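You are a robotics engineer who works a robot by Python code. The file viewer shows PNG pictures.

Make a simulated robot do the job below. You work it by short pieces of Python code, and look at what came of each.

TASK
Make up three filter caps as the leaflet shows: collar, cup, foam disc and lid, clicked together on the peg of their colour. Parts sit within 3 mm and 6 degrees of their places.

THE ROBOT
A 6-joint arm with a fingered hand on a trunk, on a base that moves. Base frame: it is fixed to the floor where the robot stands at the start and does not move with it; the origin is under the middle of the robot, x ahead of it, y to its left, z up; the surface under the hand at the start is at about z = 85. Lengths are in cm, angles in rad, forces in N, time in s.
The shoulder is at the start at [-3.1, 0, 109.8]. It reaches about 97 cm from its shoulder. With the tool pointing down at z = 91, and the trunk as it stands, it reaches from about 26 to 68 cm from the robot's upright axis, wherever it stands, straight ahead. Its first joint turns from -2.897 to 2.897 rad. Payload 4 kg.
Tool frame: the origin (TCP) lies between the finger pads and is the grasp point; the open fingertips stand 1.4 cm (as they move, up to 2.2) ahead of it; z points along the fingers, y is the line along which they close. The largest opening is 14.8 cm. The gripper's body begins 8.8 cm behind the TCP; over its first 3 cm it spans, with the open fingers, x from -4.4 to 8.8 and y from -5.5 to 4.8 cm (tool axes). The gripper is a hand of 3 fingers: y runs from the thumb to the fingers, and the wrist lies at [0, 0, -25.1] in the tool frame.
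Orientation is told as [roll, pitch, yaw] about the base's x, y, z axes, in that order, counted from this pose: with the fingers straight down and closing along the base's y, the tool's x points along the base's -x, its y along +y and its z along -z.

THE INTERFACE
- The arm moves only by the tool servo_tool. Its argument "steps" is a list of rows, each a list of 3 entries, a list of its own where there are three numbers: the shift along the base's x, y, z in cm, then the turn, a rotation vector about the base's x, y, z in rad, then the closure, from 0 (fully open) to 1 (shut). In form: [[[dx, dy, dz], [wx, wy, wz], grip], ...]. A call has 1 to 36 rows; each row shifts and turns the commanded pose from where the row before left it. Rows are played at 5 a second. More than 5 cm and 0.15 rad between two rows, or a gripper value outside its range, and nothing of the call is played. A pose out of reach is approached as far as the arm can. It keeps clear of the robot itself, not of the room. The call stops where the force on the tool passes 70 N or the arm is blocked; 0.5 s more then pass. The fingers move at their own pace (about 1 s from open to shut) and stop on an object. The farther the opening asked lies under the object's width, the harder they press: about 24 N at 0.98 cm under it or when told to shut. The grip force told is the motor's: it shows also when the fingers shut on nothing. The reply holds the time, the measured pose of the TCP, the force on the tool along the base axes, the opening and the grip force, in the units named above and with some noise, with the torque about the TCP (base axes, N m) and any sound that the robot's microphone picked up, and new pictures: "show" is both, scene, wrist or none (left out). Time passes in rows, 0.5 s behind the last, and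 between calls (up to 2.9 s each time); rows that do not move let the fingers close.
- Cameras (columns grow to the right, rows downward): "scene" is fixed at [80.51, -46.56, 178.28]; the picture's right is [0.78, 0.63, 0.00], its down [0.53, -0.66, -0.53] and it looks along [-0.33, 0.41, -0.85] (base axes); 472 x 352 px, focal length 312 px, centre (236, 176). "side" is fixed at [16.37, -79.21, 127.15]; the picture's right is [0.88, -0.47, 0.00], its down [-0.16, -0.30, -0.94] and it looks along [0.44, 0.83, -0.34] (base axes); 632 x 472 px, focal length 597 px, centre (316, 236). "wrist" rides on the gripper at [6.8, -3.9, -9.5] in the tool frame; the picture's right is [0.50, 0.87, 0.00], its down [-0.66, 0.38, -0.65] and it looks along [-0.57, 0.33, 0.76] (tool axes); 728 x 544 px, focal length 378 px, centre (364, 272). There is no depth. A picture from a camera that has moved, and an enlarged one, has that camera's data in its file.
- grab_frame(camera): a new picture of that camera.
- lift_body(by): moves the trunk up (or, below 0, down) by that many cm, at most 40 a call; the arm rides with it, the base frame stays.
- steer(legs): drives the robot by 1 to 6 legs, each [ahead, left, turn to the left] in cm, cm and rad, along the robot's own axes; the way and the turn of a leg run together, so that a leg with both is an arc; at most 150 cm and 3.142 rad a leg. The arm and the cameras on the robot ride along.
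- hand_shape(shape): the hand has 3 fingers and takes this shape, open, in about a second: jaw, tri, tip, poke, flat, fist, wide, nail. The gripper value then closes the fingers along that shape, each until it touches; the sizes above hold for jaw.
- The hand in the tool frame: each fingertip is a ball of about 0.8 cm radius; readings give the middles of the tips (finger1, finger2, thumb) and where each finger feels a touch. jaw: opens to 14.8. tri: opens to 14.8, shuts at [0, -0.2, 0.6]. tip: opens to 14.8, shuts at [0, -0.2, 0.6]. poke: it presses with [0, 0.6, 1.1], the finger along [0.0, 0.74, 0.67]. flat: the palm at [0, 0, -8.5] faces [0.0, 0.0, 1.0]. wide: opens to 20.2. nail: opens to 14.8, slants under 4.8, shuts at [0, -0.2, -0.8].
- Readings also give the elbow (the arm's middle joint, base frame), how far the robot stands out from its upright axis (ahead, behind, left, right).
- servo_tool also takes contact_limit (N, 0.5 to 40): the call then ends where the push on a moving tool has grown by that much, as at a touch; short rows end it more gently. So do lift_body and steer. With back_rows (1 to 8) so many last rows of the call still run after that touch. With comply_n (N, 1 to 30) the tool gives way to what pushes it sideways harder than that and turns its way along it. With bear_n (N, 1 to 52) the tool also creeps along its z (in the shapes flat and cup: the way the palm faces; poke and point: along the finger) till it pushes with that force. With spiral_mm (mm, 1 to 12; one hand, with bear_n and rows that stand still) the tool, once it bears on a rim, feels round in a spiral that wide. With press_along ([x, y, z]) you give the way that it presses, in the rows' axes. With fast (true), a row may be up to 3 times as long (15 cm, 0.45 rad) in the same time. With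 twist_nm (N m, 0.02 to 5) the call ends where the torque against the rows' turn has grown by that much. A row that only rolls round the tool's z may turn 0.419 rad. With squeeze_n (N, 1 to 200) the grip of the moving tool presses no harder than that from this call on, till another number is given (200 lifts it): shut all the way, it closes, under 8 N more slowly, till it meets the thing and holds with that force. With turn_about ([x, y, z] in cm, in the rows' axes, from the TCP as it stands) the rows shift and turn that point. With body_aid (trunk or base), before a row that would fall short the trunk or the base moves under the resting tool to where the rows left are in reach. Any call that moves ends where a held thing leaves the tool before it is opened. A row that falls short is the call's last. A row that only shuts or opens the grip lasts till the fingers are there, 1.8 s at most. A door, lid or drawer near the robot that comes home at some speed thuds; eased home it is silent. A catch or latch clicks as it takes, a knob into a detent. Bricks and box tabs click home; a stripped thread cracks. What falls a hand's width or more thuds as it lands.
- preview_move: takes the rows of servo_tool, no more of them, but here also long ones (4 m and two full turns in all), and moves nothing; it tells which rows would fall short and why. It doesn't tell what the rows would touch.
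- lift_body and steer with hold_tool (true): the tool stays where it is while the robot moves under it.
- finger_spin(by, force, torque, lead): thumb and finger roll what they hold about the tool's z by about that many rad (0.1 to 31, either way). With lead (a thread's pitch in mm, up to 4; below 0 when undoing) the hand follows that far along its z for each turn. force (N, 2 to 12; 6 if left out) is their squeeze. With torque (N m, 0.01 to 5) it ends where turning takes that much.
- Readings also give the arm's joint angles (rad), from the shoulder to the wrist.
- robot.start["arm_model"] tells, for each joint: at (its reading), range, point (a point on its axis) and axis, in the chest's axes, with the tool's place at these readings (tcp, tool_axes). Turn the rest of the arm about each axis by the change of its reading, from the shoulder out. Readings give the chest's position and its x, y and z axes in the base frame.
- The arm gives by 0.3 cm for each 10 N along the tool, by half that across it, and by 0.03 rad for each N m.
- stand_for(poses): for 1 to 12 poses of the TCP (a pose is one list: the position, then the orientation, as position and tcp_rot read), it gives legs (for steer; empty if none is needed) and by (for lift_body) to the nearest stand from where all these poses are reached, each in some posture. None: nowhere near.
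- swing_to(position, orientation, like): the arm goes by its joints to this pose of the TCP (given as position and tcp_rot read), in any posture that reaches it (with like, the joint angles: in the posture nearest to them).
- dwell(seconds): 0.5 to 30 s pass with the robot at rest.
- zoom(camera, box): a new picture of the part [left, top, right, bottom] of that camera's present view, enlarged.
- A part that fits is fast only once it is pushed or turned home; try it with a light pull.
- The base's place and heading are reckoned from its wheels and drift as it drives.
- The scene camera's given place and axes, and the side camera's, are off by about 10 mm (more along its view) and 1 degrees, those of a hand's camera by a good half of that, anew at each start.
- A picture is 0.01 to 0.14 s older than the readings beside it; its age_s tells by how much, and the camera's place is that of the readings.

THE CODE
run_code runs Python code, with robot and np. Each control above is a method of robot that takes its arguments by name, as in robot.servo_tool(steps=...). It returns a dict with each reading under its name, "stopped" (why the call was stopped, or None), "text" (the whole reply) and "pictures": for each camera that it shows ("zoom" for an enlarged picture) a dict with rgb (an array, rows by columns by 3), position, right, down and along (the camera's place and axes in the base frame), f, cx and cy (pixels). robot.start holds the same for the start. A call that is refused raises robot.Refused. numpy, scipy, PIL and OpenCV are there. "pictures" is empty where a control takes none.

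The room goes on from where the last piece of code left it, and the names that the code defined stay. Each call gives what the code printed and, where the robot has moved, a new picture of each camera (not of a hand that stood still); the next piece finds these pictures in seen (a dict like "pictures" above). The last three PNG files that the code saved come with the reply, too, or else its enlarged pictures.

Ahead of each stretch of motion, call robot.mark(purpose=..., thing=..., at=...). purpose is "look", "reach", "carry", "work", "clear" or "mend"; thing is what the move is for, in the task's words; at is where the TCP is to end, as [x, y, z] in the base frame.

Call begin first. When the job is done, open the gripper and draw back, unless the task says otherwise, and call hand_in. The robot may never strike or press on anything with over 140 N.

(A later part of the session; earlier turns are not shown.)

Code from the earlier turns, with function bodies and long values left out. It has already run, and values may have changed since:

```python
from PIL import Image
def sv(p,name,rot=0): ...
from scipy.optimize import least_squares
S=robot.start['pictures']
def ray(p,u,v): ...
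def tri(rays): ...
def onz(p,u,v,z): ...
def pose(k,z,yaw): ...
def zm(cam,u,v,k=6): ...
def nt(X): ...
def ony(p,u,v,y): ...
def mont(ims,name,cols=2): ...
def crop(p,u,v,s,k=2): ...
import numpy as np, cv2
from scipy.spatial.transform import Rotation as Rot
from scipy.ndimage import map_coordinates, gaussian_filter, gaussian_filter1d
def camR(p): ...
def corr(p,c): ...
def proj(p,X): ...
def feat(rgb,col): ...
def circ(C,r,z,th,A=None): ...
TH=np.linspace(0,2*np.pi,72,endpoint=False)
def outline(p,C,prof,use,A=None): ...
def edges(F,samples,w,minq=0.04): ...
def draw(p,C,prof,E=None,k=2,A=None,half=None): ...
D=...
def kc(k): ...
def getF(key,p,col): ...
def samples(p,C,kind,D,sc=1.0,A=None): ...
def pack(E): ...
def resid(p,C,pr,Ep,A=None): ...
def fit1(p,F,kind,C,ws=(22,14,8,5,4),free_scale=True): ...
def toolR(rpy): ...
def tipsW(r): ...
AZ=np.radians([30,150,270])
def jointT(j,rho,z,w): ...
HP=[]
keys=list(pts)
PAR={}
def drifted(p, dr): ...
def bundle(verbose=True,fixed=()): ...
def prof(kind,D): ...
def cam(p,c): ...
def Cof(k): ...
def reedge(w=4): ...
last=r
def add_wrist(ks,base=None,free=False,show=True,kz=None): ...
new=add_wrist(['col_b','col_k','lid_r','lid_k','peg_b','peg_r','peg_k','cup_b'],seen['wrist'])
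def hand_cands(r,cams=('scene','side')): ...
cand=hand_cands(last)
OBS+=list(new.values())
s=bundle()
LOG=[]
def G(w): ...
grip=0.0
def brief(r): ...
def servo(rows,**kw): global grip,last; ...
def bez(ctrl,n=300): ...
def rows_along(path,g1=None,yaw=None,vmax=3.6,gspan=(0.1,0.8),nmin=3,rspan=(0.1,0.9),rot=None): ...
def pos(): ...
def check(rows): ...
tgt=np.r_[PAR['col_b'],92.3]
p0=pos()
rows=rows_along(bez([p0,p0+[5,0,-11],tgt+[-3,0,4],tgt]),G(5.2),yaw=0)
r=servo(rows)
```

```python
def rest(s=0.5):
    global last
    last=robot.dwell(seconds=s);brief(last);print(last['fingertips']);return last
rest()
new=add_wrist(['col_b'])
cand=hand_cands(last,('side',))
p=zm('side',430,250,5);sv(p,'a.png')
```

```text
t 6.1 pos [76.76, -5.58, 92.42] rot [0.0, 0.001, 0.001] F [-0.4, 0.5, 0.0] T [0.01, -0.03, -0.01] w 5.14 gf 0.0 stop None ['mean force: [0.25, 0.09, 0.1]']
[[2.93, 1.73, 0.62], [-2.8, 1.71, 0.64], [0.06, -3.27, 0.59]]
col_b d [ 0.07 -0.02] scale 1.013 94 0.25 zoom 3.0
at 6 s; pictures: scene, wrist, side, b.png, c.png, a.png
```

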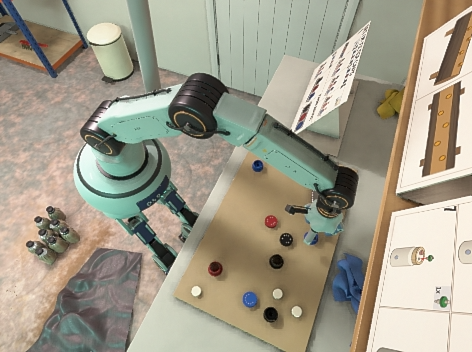

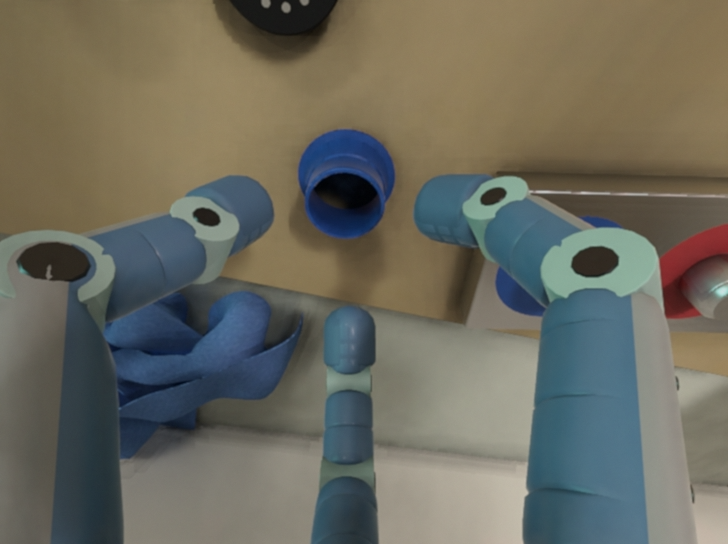

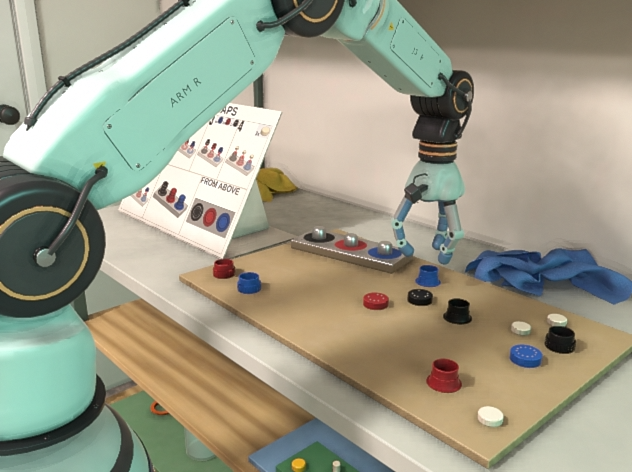

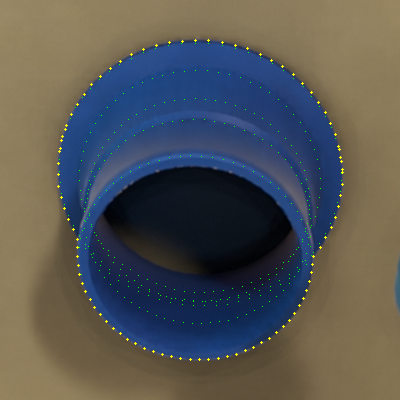

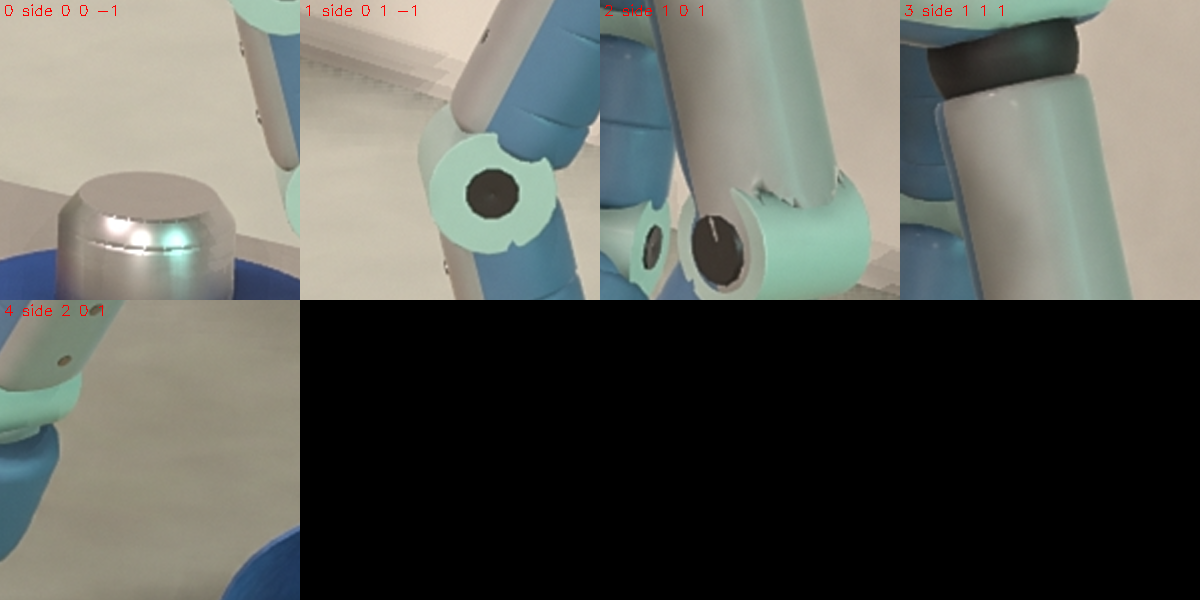

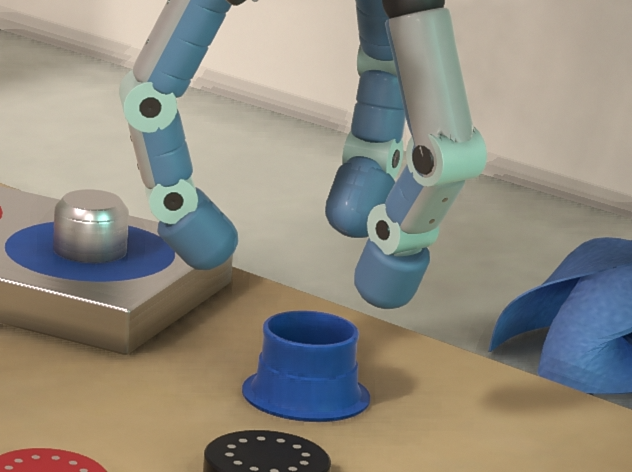

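```python
OBS+=list(new.values())
s=bundle(False);reedge();s=bundle();print(s.cost)
```

```text
c_scene [ 6.310e-02 -3.747e-01  6.644e-01 -5.000e-04 -3.200e-03  1.330e-02] +- [0.109 0.101 0.17  0.001 0.001 0.001]
c_side [-0.1439 -0.2534 -0.351   0.0044 -0.0073 -0.0097] +- [0.1   0.096 0.164 0.    0.001 0.   ]
c_wrist [ 0.7351 -0.0355 -0.0119  0.0096  0.0021  0.0097] +- [0.018 0.063 0.075 0.001 0.001 0.001]
lid_r [63.85 -8.82] +- [0.019 0.025]
lid_k [ 70.87 -10.83] +- [0.028 0.026]
lid_b [ 72.46 -31.52] +- [0.044 0.048]
col_r [ 59.47 -30.91] +- [0.031 0.052]
col_k [ 72.34 -18.16] +- [0.033 0.03 ]
col_b [76.57 -5.54] +- [0.031 0.025]
cup_r [46.65 13.05] +- [0.047 0.048]
cup_b [48.32  5.44] +- [0.037 0.038]
cup_k [ 79.22 -31.17] +- [0.053 0.047]
f1 [ 59.37 -39.01] +- [0.042 0.067]
f2 [ 77.75 -25.49] +- [0.05  0.044]
f3 [ 84.36 -26.09] +- [0.059 0.044]
peg_k [68.12 18.18] +- [0.036 0.058]
peg_r [71.53 11.77] +- [0.032 0.048]
peg_b [74.95  5.37] +- [0.032 0.04 ]
col_rf [2.14] +- [0.007]
col_hf [0.13] +- [0.017]
col_rn [1.57] +- [0.011]
col_h [2.52] +- [0.014]
cup_r1 [1.92] +- [0.007]
cup_h1 [1.3] +- [0.028]
cup_r2 [1.67] +- [0.011]
cup_h [2.37] +- [0.015]
lid_h [1.17] +- [0.014]
f_r [1.33] +- [0.009]
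f_h [0.92] +- [0.021]
disk_r [3.1] +- [0.007]
blk [1.84] +- [0.014]
zb [86.06] +- [0.101]
h0 [ 7.89 -1.6   0.83] +- [0.019 0.091 0.015]
h1 [ 6.74 -4.8   0.85] +- [0.022 0.092 0.034]
h2 [ 8.42  1.4  -0.  ] +- [0.066 0.078 0.01 ]
h3 [ 7.23 -0.26 -0.  ] +- [0.291 0.206 0.01 ]
h4 [ 6.55 -3.83 -0.  ] +- [0.288 0.15  0.01 ]
drift [-0.5209  0.6891  0.0012] +- [0.06  0.054 0.001]
lid_R [1.98] +- [0.006]
obs [('lid_r', 'sc', 1.7), ('lid_r', 'si', 1.5), ('lid_k', 'sc', 2.0), ('lid_k', 'si', 1.6), ('lid_b', 'sc', 1.8), ('lid_b', 'si', 1.7), ('col_r', 'sc', 1.3), ('col_r', 'si', 0.9), ('col_k', 'sc', 1.2), ('col_k', 'si', 1.2), ('col_b', 'sc', 1.1), ('col_b', 'si', 1.4), ('cup_r', 'sc', 2.0), ('cup_r', 'si', 1.4), ('cup_b', 'sc', 2.0), ('cup_b', 'si', 1.1), ('cup_k', 'sc', 2.4), ('cup_k', 'si', 1.6), ('f1', 'sc', 1.7), ('f1', 'si', 1.0), ('f2', 'sc', 2.1), ('f2', 'si', 1.0), ('f3', 'sc', 0.9), ('f3', 'si', 1.3), ('peg_k', 'sc', 0.7), ('peg_k', 'si', 1.1), ('peg_r', 'sc', 0.6), ('peg_r', 'si', 1.1), ('peg_b', 'sc', 1.2), ('peg_b', 'si', 1.2), ('cup_b', 'wr', 1.6), ('cup_r', 'wr', 1.7), ('peg_b', 'wr', 0.9), ('peg_r', 'wr', 1.2), ('peg_k', 'wr', 1.3), ('col_b', 'wr', 0.8), ('col_k', 'wr', 2.3), ('lid_r', 'wr', 1.5), ('lid_k', 'wr', 2.5), ('peg_b', 'wr', 1.0), ('peg_r', 'wr', 1.0), ('peg_k', 'wr', 1.0), ('cup_b', 'wr', 1.3), ('col_b', 'wr', 3.1)]
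hand [[-0.1, -0.5], [0.3, 0.2], [0.6, -0.4], [0.1, -0.8], [-1.5, -0.6], [-1.0, 0.1], [0.1, -0.1], [-0.6, 0.1], [-1.0, 1.0], [0.5, -0.4], [1.9, 0.0], [0.2, -0.3], [1.0, -0.3], [1.0, -0.3], [0.0, 0.3], [-0.3, -0.0], [-0.4, -0.0], [-0.0, 1.2], [0.0, 0.3], [-1.0, -0.1], [1.3, -0.4], [1.1, 0.1], [1.6, -0.5]]
68.04498069662567
at 6 s; pictures: none, as the robot has not moved
```

```python
o=OBS[-1]
def fit3(p,F,kind,C,ws=(20,10,6,4),mask=None,tilt=False,fixz=False,pr_use=None,minq=0.04):
    x=np.r_[C,0,0].astype(float)
    pr,use=pr_use or prof(kind,D)
    Af=lambda x:Rot.from_rotvec([x[3],x[4],0]).as_matrix()
    z0=x[2]
    for w in ws:
        sm=samples(p,x[:3],kind,D,1.0,Af(x)) if pr_use is None else outline(p,x[:3],pr,use,Af(x))
        if mask is not None: sm=[e for e in sm if mask(e)]
        E=edges(F,sm,w,minq);Ep=pack(E)
        s=least_squares(lambda y:np.r_[resid(p,y[:3],pr,Ep,Af(y)),y[3:5]*(5 if tilt else 1e4),(y[2]-z0)*(1e3 if fixz else 0.5)],x,loss='soft_l1',f_scale=w/8,x_scale=[1,1,1,.3,.3])
        x=s.x
    return x,E,float(np.median(np.abs(s.fun))),Af(x)
x,E,m,A=fit3(cam(o['p'],'wrist'),o['F'],'col',Cof('col_b'));print(x.round(3),m,Cof('col_b'))
o['Ep']=pack(E);o['sig']=15
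s=bundle(False);o['sig']=5;s=bundle(False);o['sig']=2;s=bundle(False);reedge();s=bundle();print(s.cost)
x,E,m,A=fit3(cam(o['p'],'wrist'),o['F'],'col',Cof('col_b'));print(x.round(3),m,Cof('col_b'))
```

```text
[76.502 -5.592 86.285  0.     0.   ] 0.24201494273758495 [76.5655825  -5.5352294  86.05926377]
c_scene [ 6.560e-02 -3.725e-01  6.480e-01 -4.000e-04 -3.200e-03  1.330e-02] +- [0.109 0.101 0.189 0.001 0.001 0.001]
c_side [-0.1463 -0.2526 -0.369   0.0044 -0.0073 -0.0096] +- [0.102 0.097 0.185 0.    0.001 0.   ]
c_wrist [ 0.7355 -0.0335 -0.0152  0.0096  0.0021  0.0097] +- [0.019 0.063 0.076 0.001 0.001 0.001]
lid_r [63.85 -8.83] +- [0.02  0.026]
lid_k [ 70.87 -10.83] +- [0.031 0.027]
lid_b [ 72.46 -31.53] +- [0.048 0.055]
col_r [ 59.47 -30.91] +- [0.032 0.058]
col_k [ 72.34 -18.17] +- [0.037 0.033]
col_b [76.57 -5.54] +- [0.036 0.027]
cup_r [46.65 13.05] +- [0.048 0.051]
cup_b [48.32  5.44] +- [0.038 0.04 ]
cup_k [ 79.22 -31.17] +- [0.058 0.054]
f1 [ 59.37 -39.01] +- [0.043 0.074]
f2 [ 77.75 -25.5 ] +- [0.054 0.049]
f3 [ 84.36 -26.1 ] +- [0.066 0.049]
peg_k [68.12 18.18] +- [0.037 0.064]
peg_r [71.54 11.78] +- [0.035 0.052]
peg_b [74.95  5.37] +- [0.036 0.043]
col_rf [2.14] +- [0.007]
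col_hf [0.13] +- [0.018]
col_rn [1.57] +- [0.011]
col_h [2.52] +- [0.015]
cup_r1 [1.92] +- [0.007]
cup_h1 [1.3] +- [0.028]
cup_r2 [1.67] +- [0.011]
cup_h [2.37] +- [0.015]
lid_h [1.17] +- [0.014]
f_r [1.33] +- [0.009]
f_h [0.92] +- [0.021]
disk_r [3.1] +- [0.007]
blk [1.84] +- [0.014]
zb [86.05] +- [0.104]
h0 [ 7.9  -1.6   0.83] +- [0.02  0.091 0.015]
h1 [ 6.75 -4.8   0.85] +- [0.023 0.092 0.034]
h2 [ 8.43  1.4  -0.  ] +- [0.067 0.078 0.01 ]
h3 [ 7.23 -0.26 -0.  ] +- [0.291 0.206 0.01 ]
h4 [ 6.55 -3.83 -0.  ] +- [0.288 0.15  0.01 ]
drift [-0.5252  0.695   0.0012] +- [0.063 0.059 0.001]
lid_R [1.98] +- [0.006]
obs [('lid_r', 'sc', 1.7), ('lid_r', 'si', 1.5), ('lid_k', 'sc', 2.0), ('lid_k', 'si', 1.6), ('lid_b', 'sc', 1.8), ('lid_b', 'si', 1.7), ('col_r', 'sc', 1.3), ('col_r', 'si', 1.0), ('col_k', 'sc', 1.2), ('col_k', 'si', 1.2), ('col_b', 'sc', 1.1), ('col_b', 'si', 1.4), ('cup_r', 'sc', 2.0), ('cup_r', 'si', 1.4), ('cup_b', 'sc', 2.0), ('cup_b', 'si', 1.1), ('cup_k', 'sc', 2.4), ('cup_k', 'si', 1.7), ('f1', 'sc', 1.7), ('f1', 'si', 1.0), ('f2', 'sc', 2.1), ('f2', 'si', 1.0), ('f3', 'sc', 0.9), ('f3', 'si', 1.3), ('peg_k', 'sc', 0.7), ('peg_k', 'si', 1.1), ('peg_r', 'sc', 0.6), ('peg_r', 'si', 1.1), ('peg_b', 'sc', 1.2), ('peg_b', 'si', 1.2), ('cup_b', 'wr', 1.6), ('cup_r', 'wr', 1.7), ('peg_b', 'wr', 0.9), ('peg_r', 'wr', 1.2), ('peg_k', 'wr', 1.3), ('col_b', 'wr', 0.8), ('col_k', 'wr', 2.3), ('lid_r', 'wr', 1.5), ('lid_k', 'wr', 2.5), ('peg_b', 'wr', 1.0), ('peg_r', 'wr', 1.0), ('peg_k', 'wr', 1.0), ('cup_b', 'wr', 1.3), ('col_b', 'wr', 2.7)]
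hand [[-0.1, -0.5], [0.3, 0.2], [0.6, -0.4], [0.1, -0.8], [-1.5, -0.6], [-1.0, 0.1], [0.1, -0.2], [-0.6, 0.1], [-1.0, 1.0], [0.4, -0.4], [2.0, -0.0], [0.2, -0.3], [1.0, -0.3], [1.0, -0.3], [0.0, 0.3], [-0.3, -0.0], [-0.4, -0.0], [-0.0, 1.2], [0.0, 0.2], [-1.0, -0.1], [1.3, -0.4], [1.1, 0.1], [1.6, -0.5]]
66.86881819146149
[76.501 -5.593 86.287  0.     0.   ] 0.25325425735023605 [76.56710775 -5.53736699 86.05475618]
at 6 s; pictures: none, as the robot has not moved
```

```python
def line(tgt,**kw): return rows_along(np.linspace(pos(),tgt,50),**kw)
tgt=np.r_[76.55,-5.55,88.68]
r=servo(line(tgt,yaw=0,vmax=1.6),contact_limit=6)
```

```text
t 8.1 pos [76.47, -5.52, 88.53] rot [0.0, 0.001, 0.001] F [-0.1, 0.4, -0.6] T [0.01, -0.01, -0.01] w 5.14 gf 0.0 stop None ["joints allow a turn about the tool's z of: [4.189, -1.745]"]
at 8 s; pictures: scene, wrist, side
```

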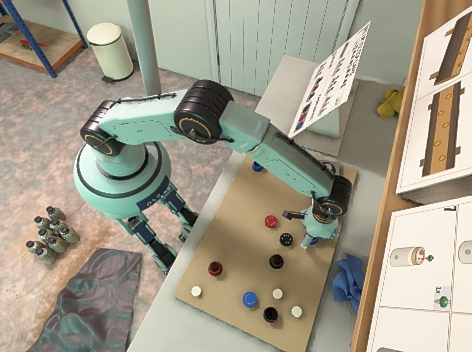

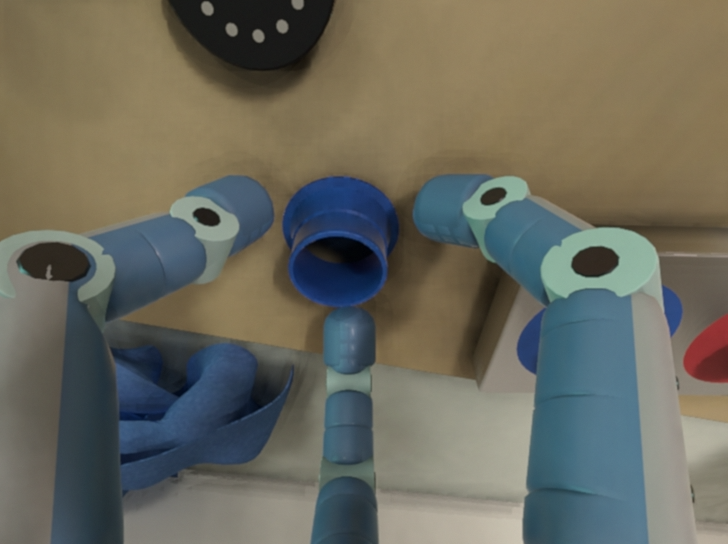

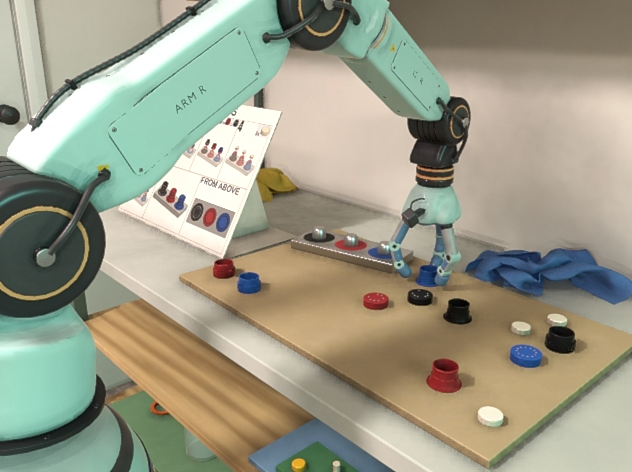

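```python
new=add_wrist(['col_b'],seen['wrist'],show=False);o=new['col_b']
x,E,m,A=fit3(cam(o['p'],'wrist'),o['F'],'col',Cof('col_b'));print(x.round(3),m,Cof('col_b'))
p=zm('side',425,265,6);sv(p,'a.png')
r=servo([([0,0,0],[0,0,0],1.0)],squeeze_n=14)
print(r['fingertips'])
p=zm('side',425,265,6);sv(p,'b.png')
```

```text
col_b d [ 0.12 -0.05] scale 1.027 94 0.27 zoom 2.5
[76.491 -5.677 86.371  0.     0.   ] 0.25314152368455506 [76.56710775 -5.53736699 86.05475618]
t 9.6 pos [76.45, -5.48, 88.58] rot [0.0, 0.001, 0.001] F [-0.1, 0.5, -0.3] T [0.02, 0.0, 0.01] w 2.89 gf 13.8 stop None ['mean force: [0.03, 0.18, -0.06]', 'touch: [[1.4, 0.79, 0.59], [-1.51, 0.75, 0.65], [0.02, -1.38, 0.59]]', "joints allow a turn about the tool's z of: [4.189, -1.745]"]
[[1.95, 1.1, 0.44], [-1.98, 1.06, 0.51], [0.03, -2.01, 0.54]]
at 10 s; pictures: scene, wrist, side, a.png, b.png
```

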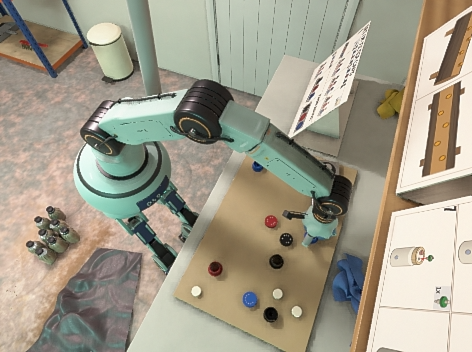

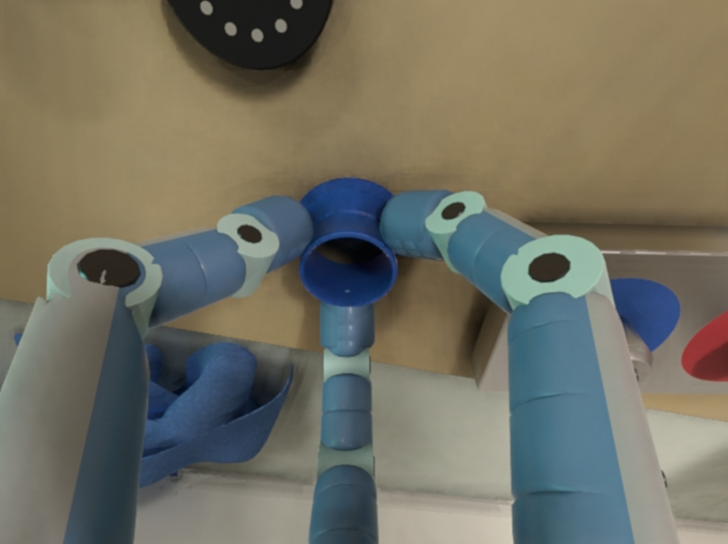

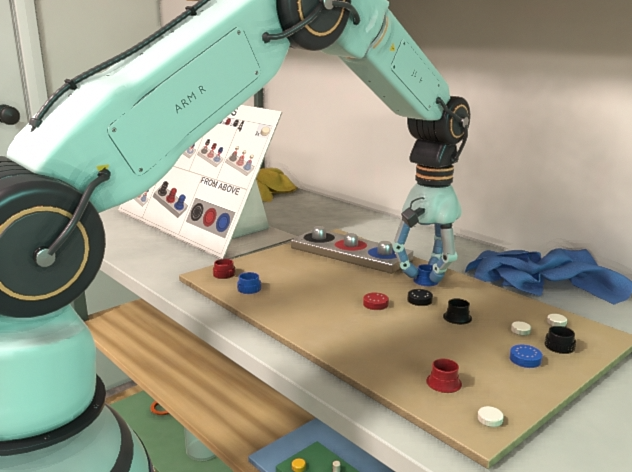

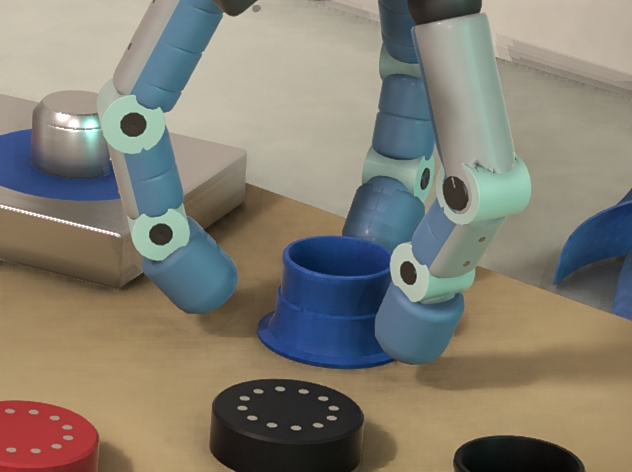

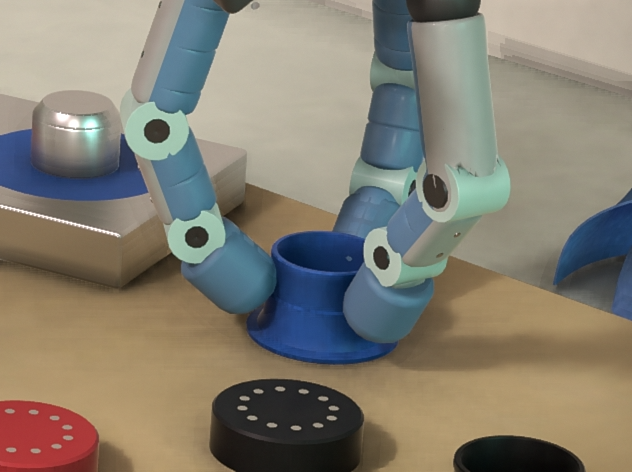

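```python
def carry(tgt,up=6,over=2,**kw):
    p0=pos();tgt=np.array(tgt,float)
    return rows_along(bez([p0,p0+[0,0,up],tgt+[0,0,over],tgt]),**kw)
tgt=np.r_[PAR['peg_b']-[0,0.16],93.2]
robot.mark(purpose="carry",thing="blue collar",at=[float(tgt[0]),float(tgt[1]),90.4])
r=servo(carry(tgt,yaw=0,vmax=2.8));print(r['fingertips'])
p=zm('side',385,235,6);sv(p,'a.png')
p=zm('wrist',350,230,2.2);sv(p,'b.png')
```

```text
t 11.5 pos [74.77, 4.98, 93.19] rot [-0.002, 0.001, 0.001] F [0.1, -0.3, -0.4] T [-0.02, -0.01, 0.0] w 2.89 gf 14.0 stop None ['touch: [[1.39, 0.78, 0.52], [-1.44, 0.78, 0.55], [0.03, -1.41, 0.52]]', "joints allow a turn about the tool's z of: [4.014, -1.92]"]
[[1.79, 0.98, 0.5], [-1.79, 1.16, 0.5], [0.0, -1.88, 0.5]]
at 12 s; pictures: scene, wrist, side, a.png, b.png
```

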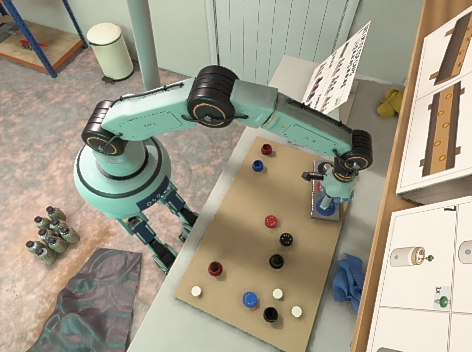

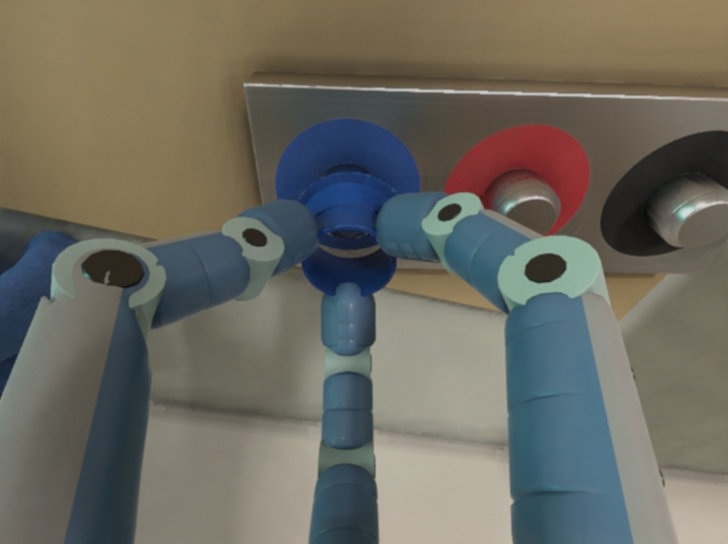

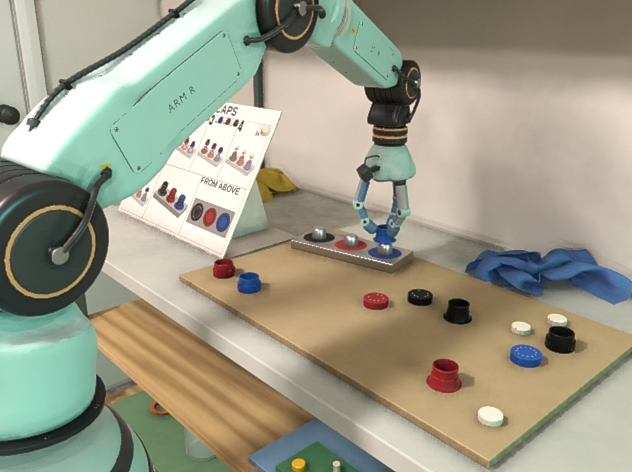

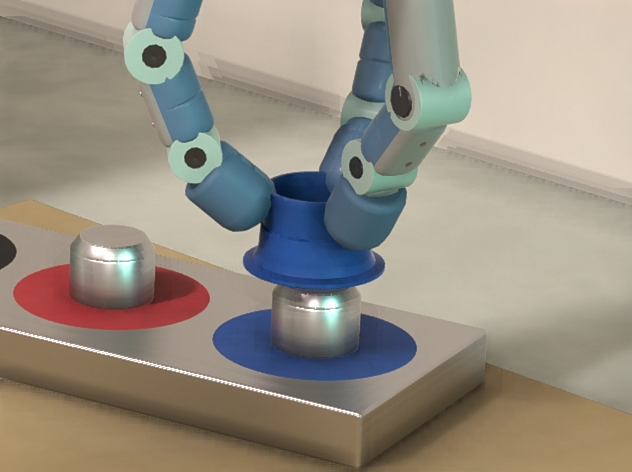

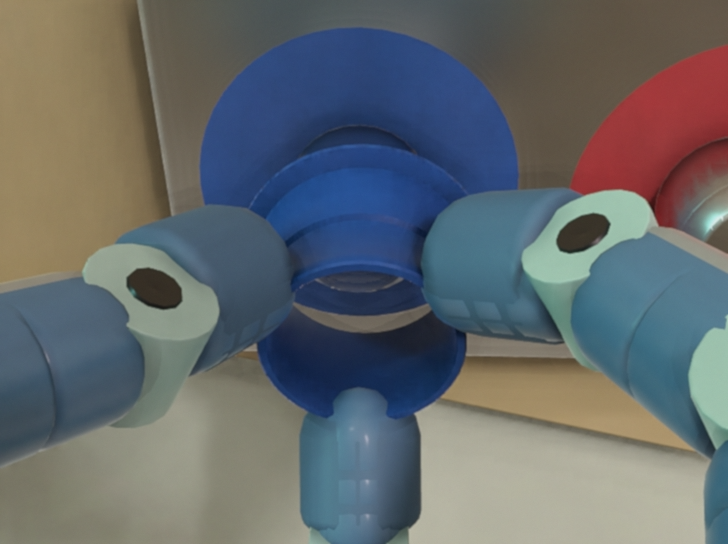

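```python
def fitmulti(views,pr,x0,ws=(14,8,5,3),tilt=True,zsig=None):
    # views: list of (p, F, use, mask, sigma)
    x=np.r_[x0[:3],0,0].astype(float);z0=x[2]
    Af=lambda x:Rot.from_rotvec([x[3],x[4],0]).as_matrix()
    for w in ws:
        Es=[]
        for p,F,use,mask,sg in views:
            sm=[e for e in outline(p,x[:3],pr,use,Af(x)) if mask is None or mask(e)]
            Es.append(edges(F,sm,w,0.03))
        Eps=[pack(E) for E in Es]
        f=lambda y:np.concatenate([resid(v[0],y[:3],pr,Ep,Af(y))/v[4] for v,Ep in zip(views,Eps) if len(Ep[0])]+[y[3:5]*(10 if tilt else 1e4),[(y[2]-z0)/(zsig or 2)]])
        s=least_squares(f,x,loss='soft_l1',f_scale=w/6,x_scale=[1,1,1,.3,.3]);x=s.x
    return x,Es,float(np.median(np.abs(s.fun))),Af(x)
def clearof(r,margin=1.25):
    # rough finger spheres, to leave out samples near or behind the fingers
    T=np.array(r['position']);R=toolR(r['tcp_rot']);B=[]
    for j,t in enumerate(np.array(r['fingertips'])):
        u=np.array([np.cos(AZ[j]),np.sin(AZ[j]),0])
        for a,b in [(0.25,0),(0.9,-0.7),(1.5,-1.5),(2.2,-2.6),(2.8,-3.7),(3.4,-4.8),(2.8,-6),(2.2,-7.2)]:
            B.append(T+R@(t+u*a+[0,0,b]))
    B=np.array(B)
    def mk(p):
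        uv=proj(p,B);rad=margin*p['f']/((B-p['position'])@p['along'])
        return lambda e:bool((np.linalg.norm(uv-e[2],axis=1)>rad).all())
    return mk
mk=clearof(last)
pw=cam(zm('wrist',350,230,2.2),'wrist');ps=cam(zm('side',385,235,6),'side')
pr=prof('col',D)[0]
x0=pos()+[0,0.15,-2.75]
Fs=feat(ps['rgb'],'b');Fw=feat(pw['rgb'],'b')
xs,Es,m,A=fitmulti([(ps,Fs,[0,1,5],mk(ps),1)],pr,x0,tilt=True,zsig=0.3)
print('side only',xs.round(3),m)
ims=[draw(ps,xs[:3],pr,Es[0],A=A),draw(pw,xs[:3],pr,None,A=A)]
C,sc_,E,m,prp=fit1(ps,Fs,'peg',Cof('peg_b'),ws=(5,3));print('peg side',C.round(2),sc_);ims.append(draw(ps,C,prp,E))
x,E,m,A=fit3(pw,Fw,'peg',Cof('peg_b'),mask=lambda e:e[2][1]<190);print('peg wrist',x.round(2),m);ims.append(draw(pw,x[:3],prof('peg',D)[0],E))
pw2=cam(zm('wrist',530,180,2.5),'wrist')
x,E,m,A=fit3(pw2,feat(pw2['rgb'],'r'),'peg',Cof('peg_r'),mask=mk(pw2));print('peg_r wrist',x.round(2),m,Cof('peg_r'));ims.append(draw(pw2,x[:3],prof('peg',D)[0],E))
mont(ims,'a.png',3)
```

```text
side only [ 7.5487e+01  6.3960e+00  9.0011e+01 -0.0000e+00 -8.0000e-03] 0.22904779981493884
peg side [74.93  5.36 86.05] 0.9960516844550097
peg wrist [74.87  5.26 86.28  0.    0.  ] 0.12260059571740778
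peg_r wrist [71.48 11.61 86.37  0.    0.  ] 0.09719520500011553 [71.53607161 11.77601478 86.05475618]
at 12 s; pictures: a.png
```

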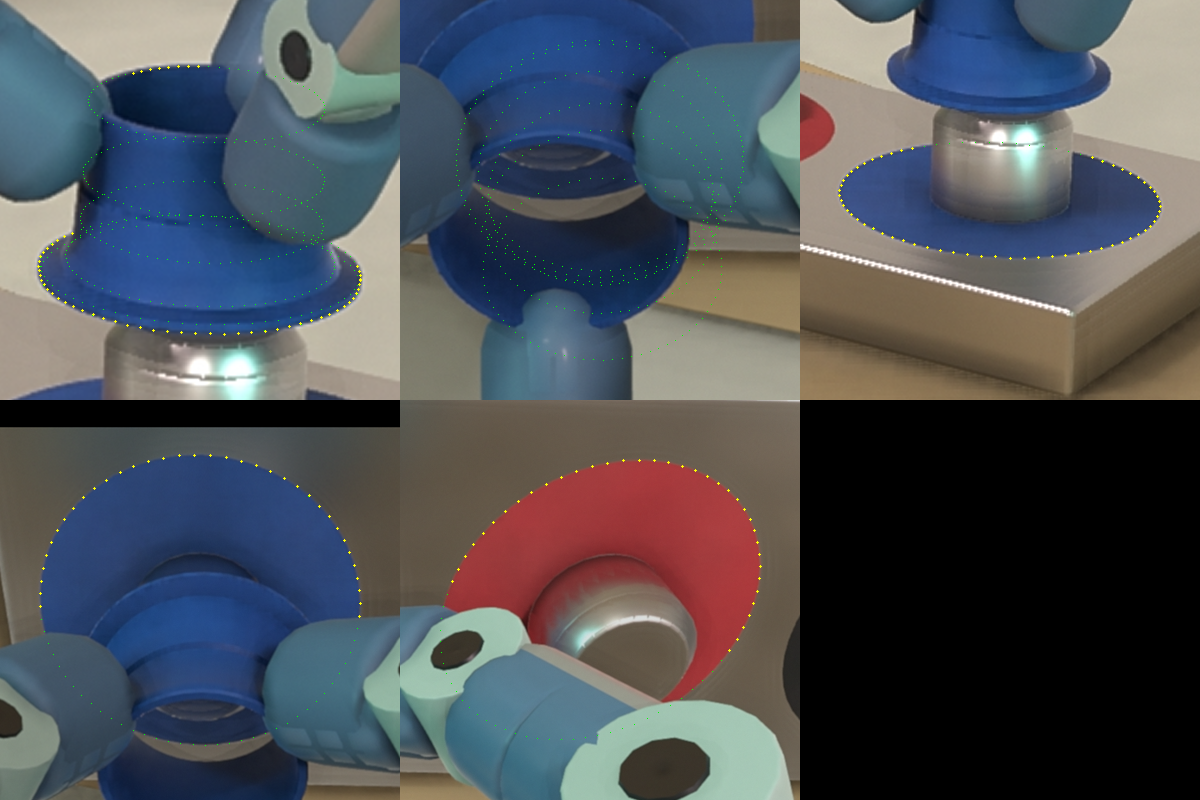

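```python
def arcsamples(p,C,pr,arcs,A=None,step=4):
    out=[]
    for i,a0,a1 in arcs:
        th=np.radians(np.arange(a0,a1+.1,step));r_,z_=pr[i]
        uv=proj(p,circ(C,r_,z_,th,A));uv2=proj(p,circ(C,r_,z_,th+1e-3,A));c=proj(p,circ(C,0,z_,th[:1],A))[0]
        for j in range(len(th)):
            t=uv2[j]-uv[j];n=np.array([t[1],-t[0]]);n/=np.linalg.norm(n)
            if n@(uv[j]-c)<0:n=-n
            out.append((i,th[j],uv[j],n))
    return out
def cedges(rgb,sm,w,minq=0.012,outer=False):
    I=np.sqrt(gaussian_filter(rgb.astype(float),(0.8,0.8,0))/255+0.01)
    res=[];s=np.arange(-w-2,w+2.01,0.5);H,W=I.shape[:2]
    for i,th,uv,n in sm:
        t=np.array([-n[1],n[0]])
        Pq=uv[None,None]+s[:,None,None]*n+np.array([-2.,-1,0,1,2.])[None,:,None]*t-0.5
        if Pq[...,0].min()<1 or Pq[...,1].min()<1 or Pq[...,0].max()>W-2 or Pq[...,1].max()>H-2: continue
        v=np.stack([map_coordinates(I[...,c],[Pq[...,1],Pq[...,0]],order=1).mean(1) for c in range(3)],1)
        g=np.linalg.norm(np.gradient(gaussian_filter1d(v,1.2,axis=0),axis=0)*2,axis=1)
        k=4+np.argmax((g*np.exp(-0.5*(s/(1.2*w))**2))[4:-4])
        if g[k]<minq or k in(4,len(g)-5): continue
        d=0.5*(g[k-1]-g[k+1])/(g[k-1]-2*g[k]+g[k+1]-1e-12);d=np.clip(d,-1,1)
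        res.append((i,th,uv+n*(s[k]+0.5*d),n))
    return res
def fitarcs(p,pr,arcs,x0,ws=(12,7,4,3),tilt=5,zsig=1.0,mask=None,minq=0.012):
    x=np.r_[x0[:3],0,0].astype(float);z0=x[2]
    Af=lambda x:Rot.from_rotvec([x[3],x[4],0]).as_matrix()
    for w in ws:
        sm=[e for e in arcsamples(p,x[:3],pr,arcs,Af(x)) if mask is None or mask(e)]
        E=cedges(p['rgb'],sm,w,minq);Ep=pack(E)
        s=least_squares(lambda y:np.r_[resid(p,y[:3],pr,Ep,Af(y)),y[3:5]*tilt,(y[2]-z0)/zsig],x,loss='soft_l1',f_scale=w/6,x_scale=[1,1,1,.3,.3]);x=s.x
    return x,E,float(np.median(np.abs(s.fun))),Af(x)
pw=cam(zm('wrist',350,235,3.4),'wrist')
prc=[(2.15,0.1),(1.575,2.47),(1.42,2.52)]
for tl in (1e4,5):
    x,E,m,A=fitarcs(pw,prc,[(0,175,245),(1,55,100),(1,-40,5),(2,180,240)],pos()+[0.02,0.14,-2.75],tilt=tl)
    print(x.round(3),m,(x[:3]-pos()).round(2))
    im=draw(pw,x[:3],prc,E,A=A)
    if tl>10: im0=im
mont([im0,im],'a.png');sv(pw,'b.png')
```

```text
[74.823  5.28  90.479  0.    -0.   ] 1.25118859570932 [ 0.05  0.3  -2.71]
[ 7.4899e+01  4.9920e+00  9.0387e+01 -1.1800e-01 -2.3000e-02] 0.41035213142616217 [ 0.13  0.01 -2.8 ]
at 12 s; pictures: a.png, b.png
```

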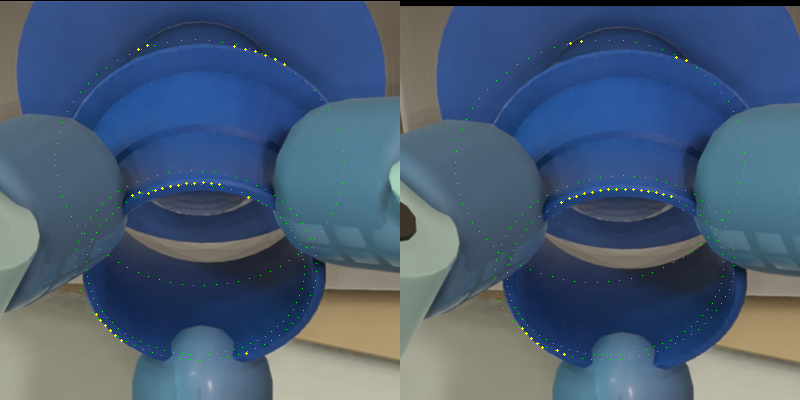

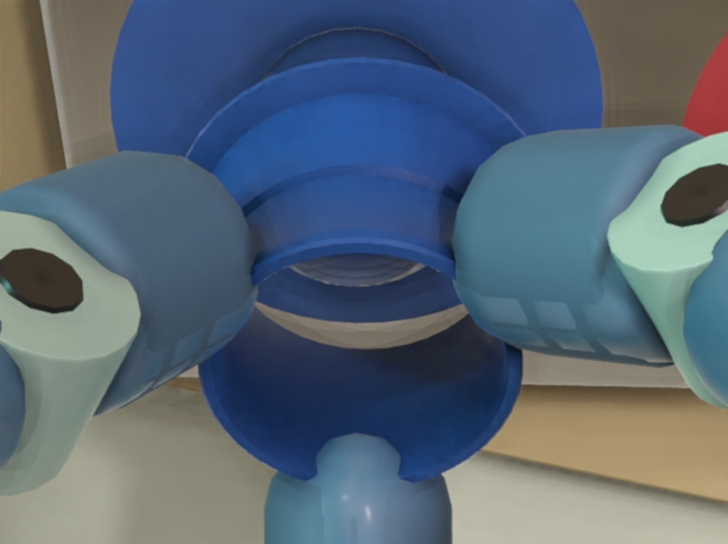

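```python
def gradimg(rgb,sg):
    I=np.sqrt(rgb.astype(float)/255+0.01)
    gx=gaussian_filter(I,(sg,sg,0),order=(0,1,0));gy=gaussian_filter(I,(sg,sg,0),order=(1,0,0))
    return (gx*gx).sum(2),(gx*gy).sum(2),(gy*gy).sum(2)
def search(p,pr,arcs,x0,rng=(0.4,0.4,0.4),st=0.04,mask=None,sg=1.8,cap=0.008):
    J=gradimg(p['rgb'],sg)
    sm=[e for e in arcsamples(p,x0,pr,arcs) if mask is None or mask(e)]
    i,th,uv,n=pack(sm);pa=np.array(pr);L=circ([0,0,0],pa[i,0],pa[i,1],th)
    g=np.stack(np.meshgrid(*[np.arange(-a,a+1e-6,st) for a in rng],indexing='ij'),-1).reshape(-1,3)
    q=proj(p,(x0+g)[:,None,:]+L[None])-0.5
    v=[map_coordinates(j,[q[...,1],q[...,0]],order=1) for j in J]
    sc_=np.sqrt(np.maximum(v[0]*n[:,0]**2+2*v[1]*n[:,0]*n[:,1]+v[2]*n[:,1]**2,0))
    sc_=np.tanh(sc_/cap).mean(1);k=np.argmax(sc_)
    return x0+g[k],sc_[k]
arcs=[(0,175,245),(1,60,100),(1,-40,0),(2,180,240),(1,180,240)]
prc=[(2.15,0.1),(1.575,2.49),(1.43,2.52)]
x1,sc_=search(pw,prc,arcs,pos()+[0.02,0.14,-2.75]);print(x1,sc_)
ims=[]
for tl in (1e4,20):
    x,E,m,A=fitarcs(pw,prc,arcs,x1,tilt=tl,ws=(5,4,3),minq=0.005)
    print(x.round(3),m,(x[:3]-pos()).round(2));ims.append(draw(pw,x[:3],prc,E,A=A))
    ims.append(draw(ps,x[:3],prc,None,A=A))
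mont(ims,'a.png')
```

```text
[74.79  5.36 90.6 ] 0.9764949757858113
[74.783  5.388 90.59  -0.     0.   ] 0.6284947733635644 [ 0.01  0.41 -2.6 ]
[ 7.4768e+01  5.3700e+00  9.0592e+01 -8.0000e-03  5.0000e-03] 0.1940486193860898 [-0.    0.39 -2.6 ]
at 12 s; pictures: a.png
```

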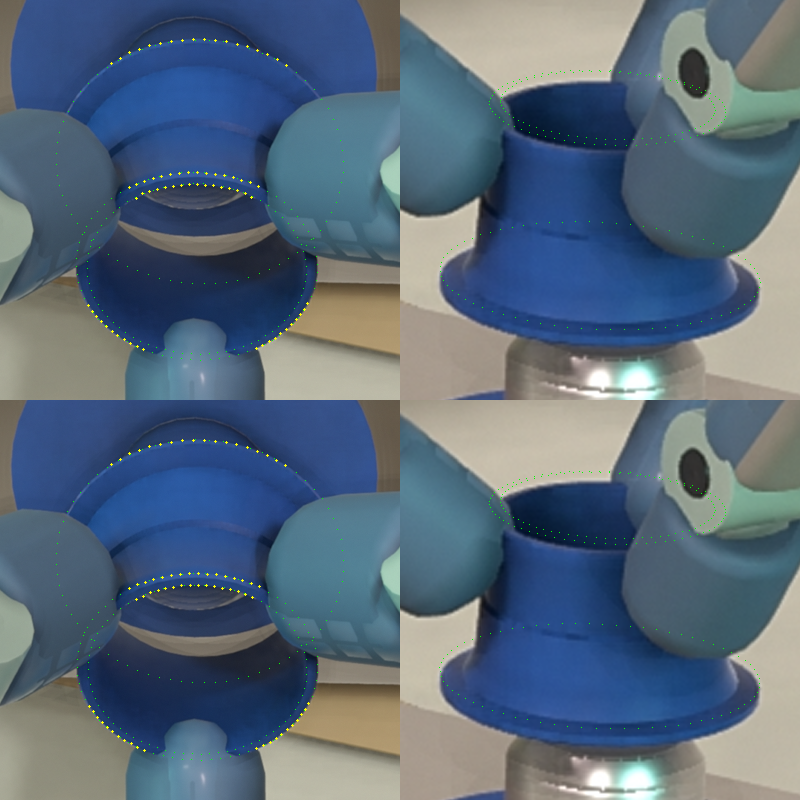

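```python
rest()
rows=[([0.07,-0.08,-0.15],[0.002,0,0],1.0),([0.03,-0.03,-0.25],[0,0,0],1.0)]+[([0,0,-0.35],[0,0,0],1.0)]*5+[([0,0,-0.2],[0,0,0],1.0)]*4
r=servo(rows,contact_limit=5);print(r['fingertips'])
p=zm('side',385,240,6);sv(p,'a.png')
p=zm('wrist',350,235,2.4);sv(p,'b.png')
```

```text
t 12.0 pos [74.77, 4.96, 93.22] rot [0.0, 0.001, 0.001] F [-0.2, 0.1, 0.2] T [-0.03, 0.01, 0.0] w 2.89 gf 13.5 stop None ['mean force: [0.35, -0.37, -0.05]', 'touch: [[1.41, 0.8, 0.45], [-1.37, 0.83, 0.48], [0.04, -1.47, 0.45]]']
[[1.79, 0.98, 0.5], [-1.79, 1.16, 0.5], [0.0, -1.88, 0.5]]
t 14.9 pos [74.88, 5.09, 90.69] rot [0.0, 0.001, 0.001] F [-1.1, 0.2, 1.4] T [0.02, -0.01, 0.03] w 2.89 gf 14.4 stop stopped in row 11: the force on the tool changed by as much as was asked; the commanded pose now lies on the row's line, as far along as the tool got ['touch: [[1.34, 0.66, 0.48], [-1.45, 0.75, 0.5], [0.03, -1.43, 0.5]]', "joints allow a turn about the tool's z of: [4.014, -1.92]", "stopped in row 11: the force on the tool changed by as much as was asked; the commanded pose now lies on the row's line, as far along as the tool got"]
[[1.79, 0.98, 0.5], [-1.88, 0.94, 0.48], [0.0, -1.88, 0.5]]
at 15 s; pictures: scene, wrist, side, a.png, b.png
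```

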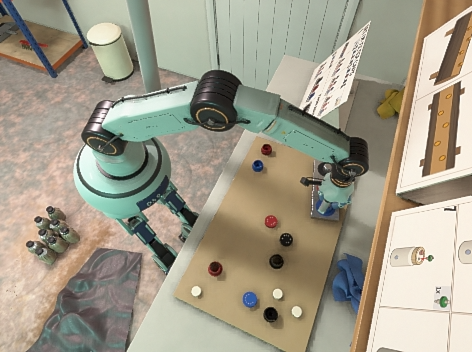

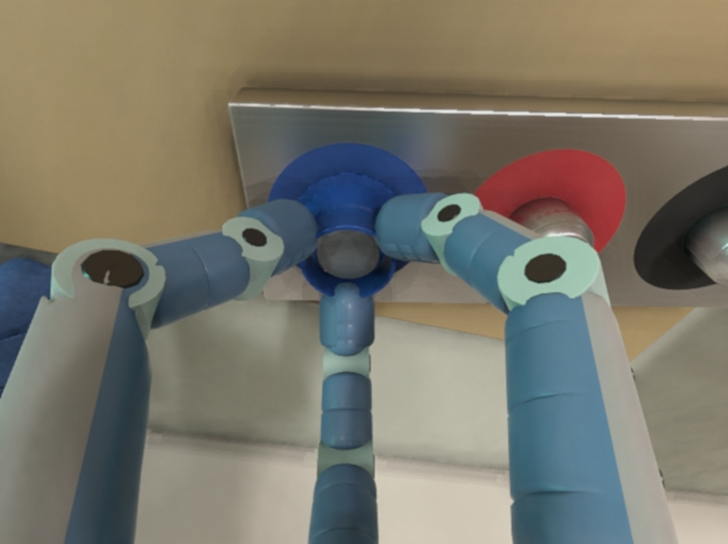

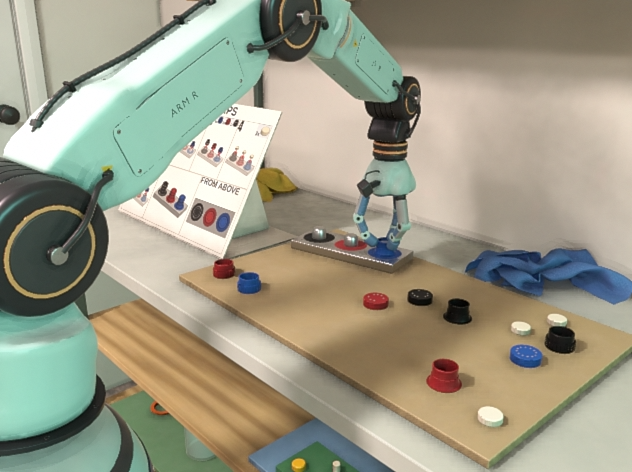

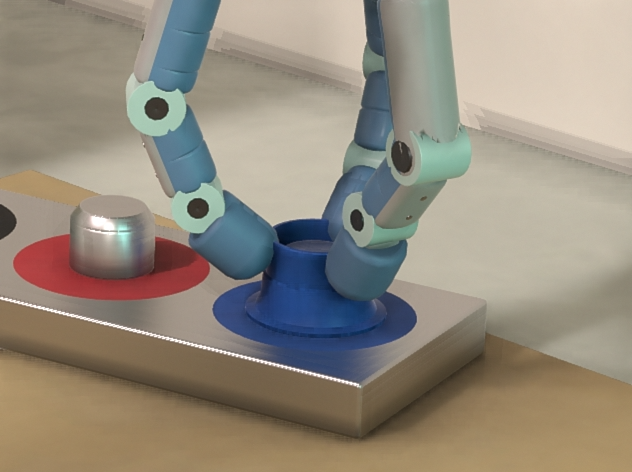

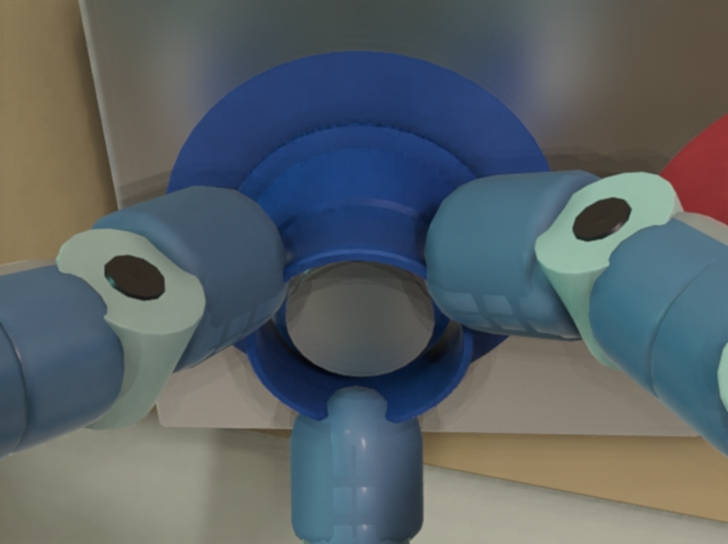

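```python
seat={'col_b':pos()}
def hop(tgt,up=7,over=8,**kw):
    p0=pos();tgt=np.array(tgt,float)
    return rows_along(bez([p0,p0+[0,0,up],p0*[.6,.6,0]+tgt*[.4,.4,0]+[0,0,max(p0[2]+up*.6,tgt[2]+over*.6)],tgt+[0,0,over],tgt+[0,0,over*.55],tgt]),**kw)
def release(w):
    return servo([([0,0,0],[0,0,0],G(w))])
robot.mark(purpose="clear",thing="blue collar",at=[float(a) for a in pos()+[0,0,3]])
release(5.2)
tgt=np.r_[PAR['col_k']-[0.05,0.3],88.6]
rows=hop(tgt,yaw=0,vmax=3.4)
Q=pos()+np.cumsum([r_[0] for r_ in rows],0);print(Q.round(1))
```

```text
t 16.0 pos [74.88, 5.03, 90.68] rot [0.0, 0.001, 0.001] F [-0.5, -0.2, 0.8] T [-0.02, 0.01, 0.03] w 5.2 gf 0.0 stop None ['mean force: [-0.08, 0.12, 1.02]', "joints allow a turn about the tool's z of: [4.014, -1.92]"]
[[ 74.9   5.   91.1]
 [ 74.9   4.8  92.3]
 [ 74.7   3.7  93.8]
 [ 74.5   1.5  94.8]
 [ 74.2  -1.2  95.3]
 [ 73.9  -4.2  95.5]
 [ 73.5  -7.4  95.4]
 [ 73.2 -10.5  95.1]
 [ 72.8 -13.5  94.6]
 [ 72.5 -16.1  93.6]
 [ 72.4 -17.9  92. ]
 [ 72.3 -18.4  90.3]
 [ 72.3 -18.5  89. ]
 [ 72.3 -18.5  88.6]]
at 16 s; pictures: scene, wrist, side
```

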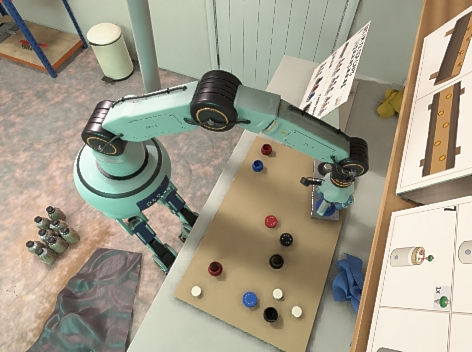

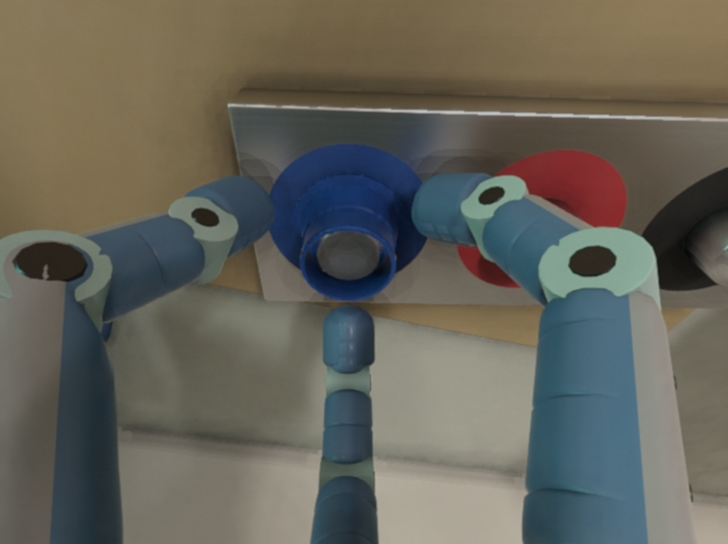

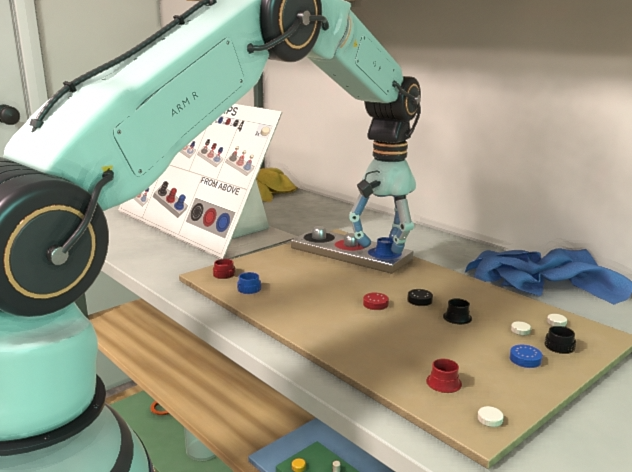

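```python
robot.mark(purpose="reach",thing="black collar",at=[float(a) for a in tgt])
r=servo(rows)
def local(k,zfix=86.3,show='b.png',z0=None):
    kind,col=kc(k);C=Cof(k).copy();C[2]=zfix
    base=cam(robot.grab_frame(camera='wrist')['pictures']['wrist'],'wrist');pr=prof(kind,D)[0]
    uv=np.vstack([proj(base,circ(C,r_,z_,TH)) for r_,z_ in pr]);c=(uv.min(0)+uv.max(0))/2;ext=(uv.max(0)-uv.min(0)).max()
    p=cam(zm('wrist',*c,k=float(np.clip(544/(ext*1.8),1.2,6))),'wrist')
    x,E,m,A=fit3(p,feat(p['rgb'],col),kind,C,ws=(40,25,14,8,5,4),mask=clearof(last)(p))
    print(k,'at',x[:3].round(2),'vs map',(x[:3]-Cof(k)).round(2),'from TCP',(x[:3]-pos()).round(2),len(E),round(m,2))
    if show: Image.fromarray(draw(p,x[:3],pr,E)).save(show)
    return x[:3]
x=local('col_k')
```

```text
t 19.1 pos [72.29, -18.4, 88.56] rot [-0.001, 0.0, 0.005] F [-0.5, -0.5, -0.4] T [0.0, -0.02, 0.03] w 5.2 gf 0.1 stop None ["joints allow a turn about the tool's z of: [4.363, -1.396]"]
col_k at [ 72.22 -18.09  86.32] vs map [-0.12  0.07  0.27] from TCP [-0.07  0.31 -2.24] 77 0.16
at 19 s; pictures: scene, wrist, side, b.png
```

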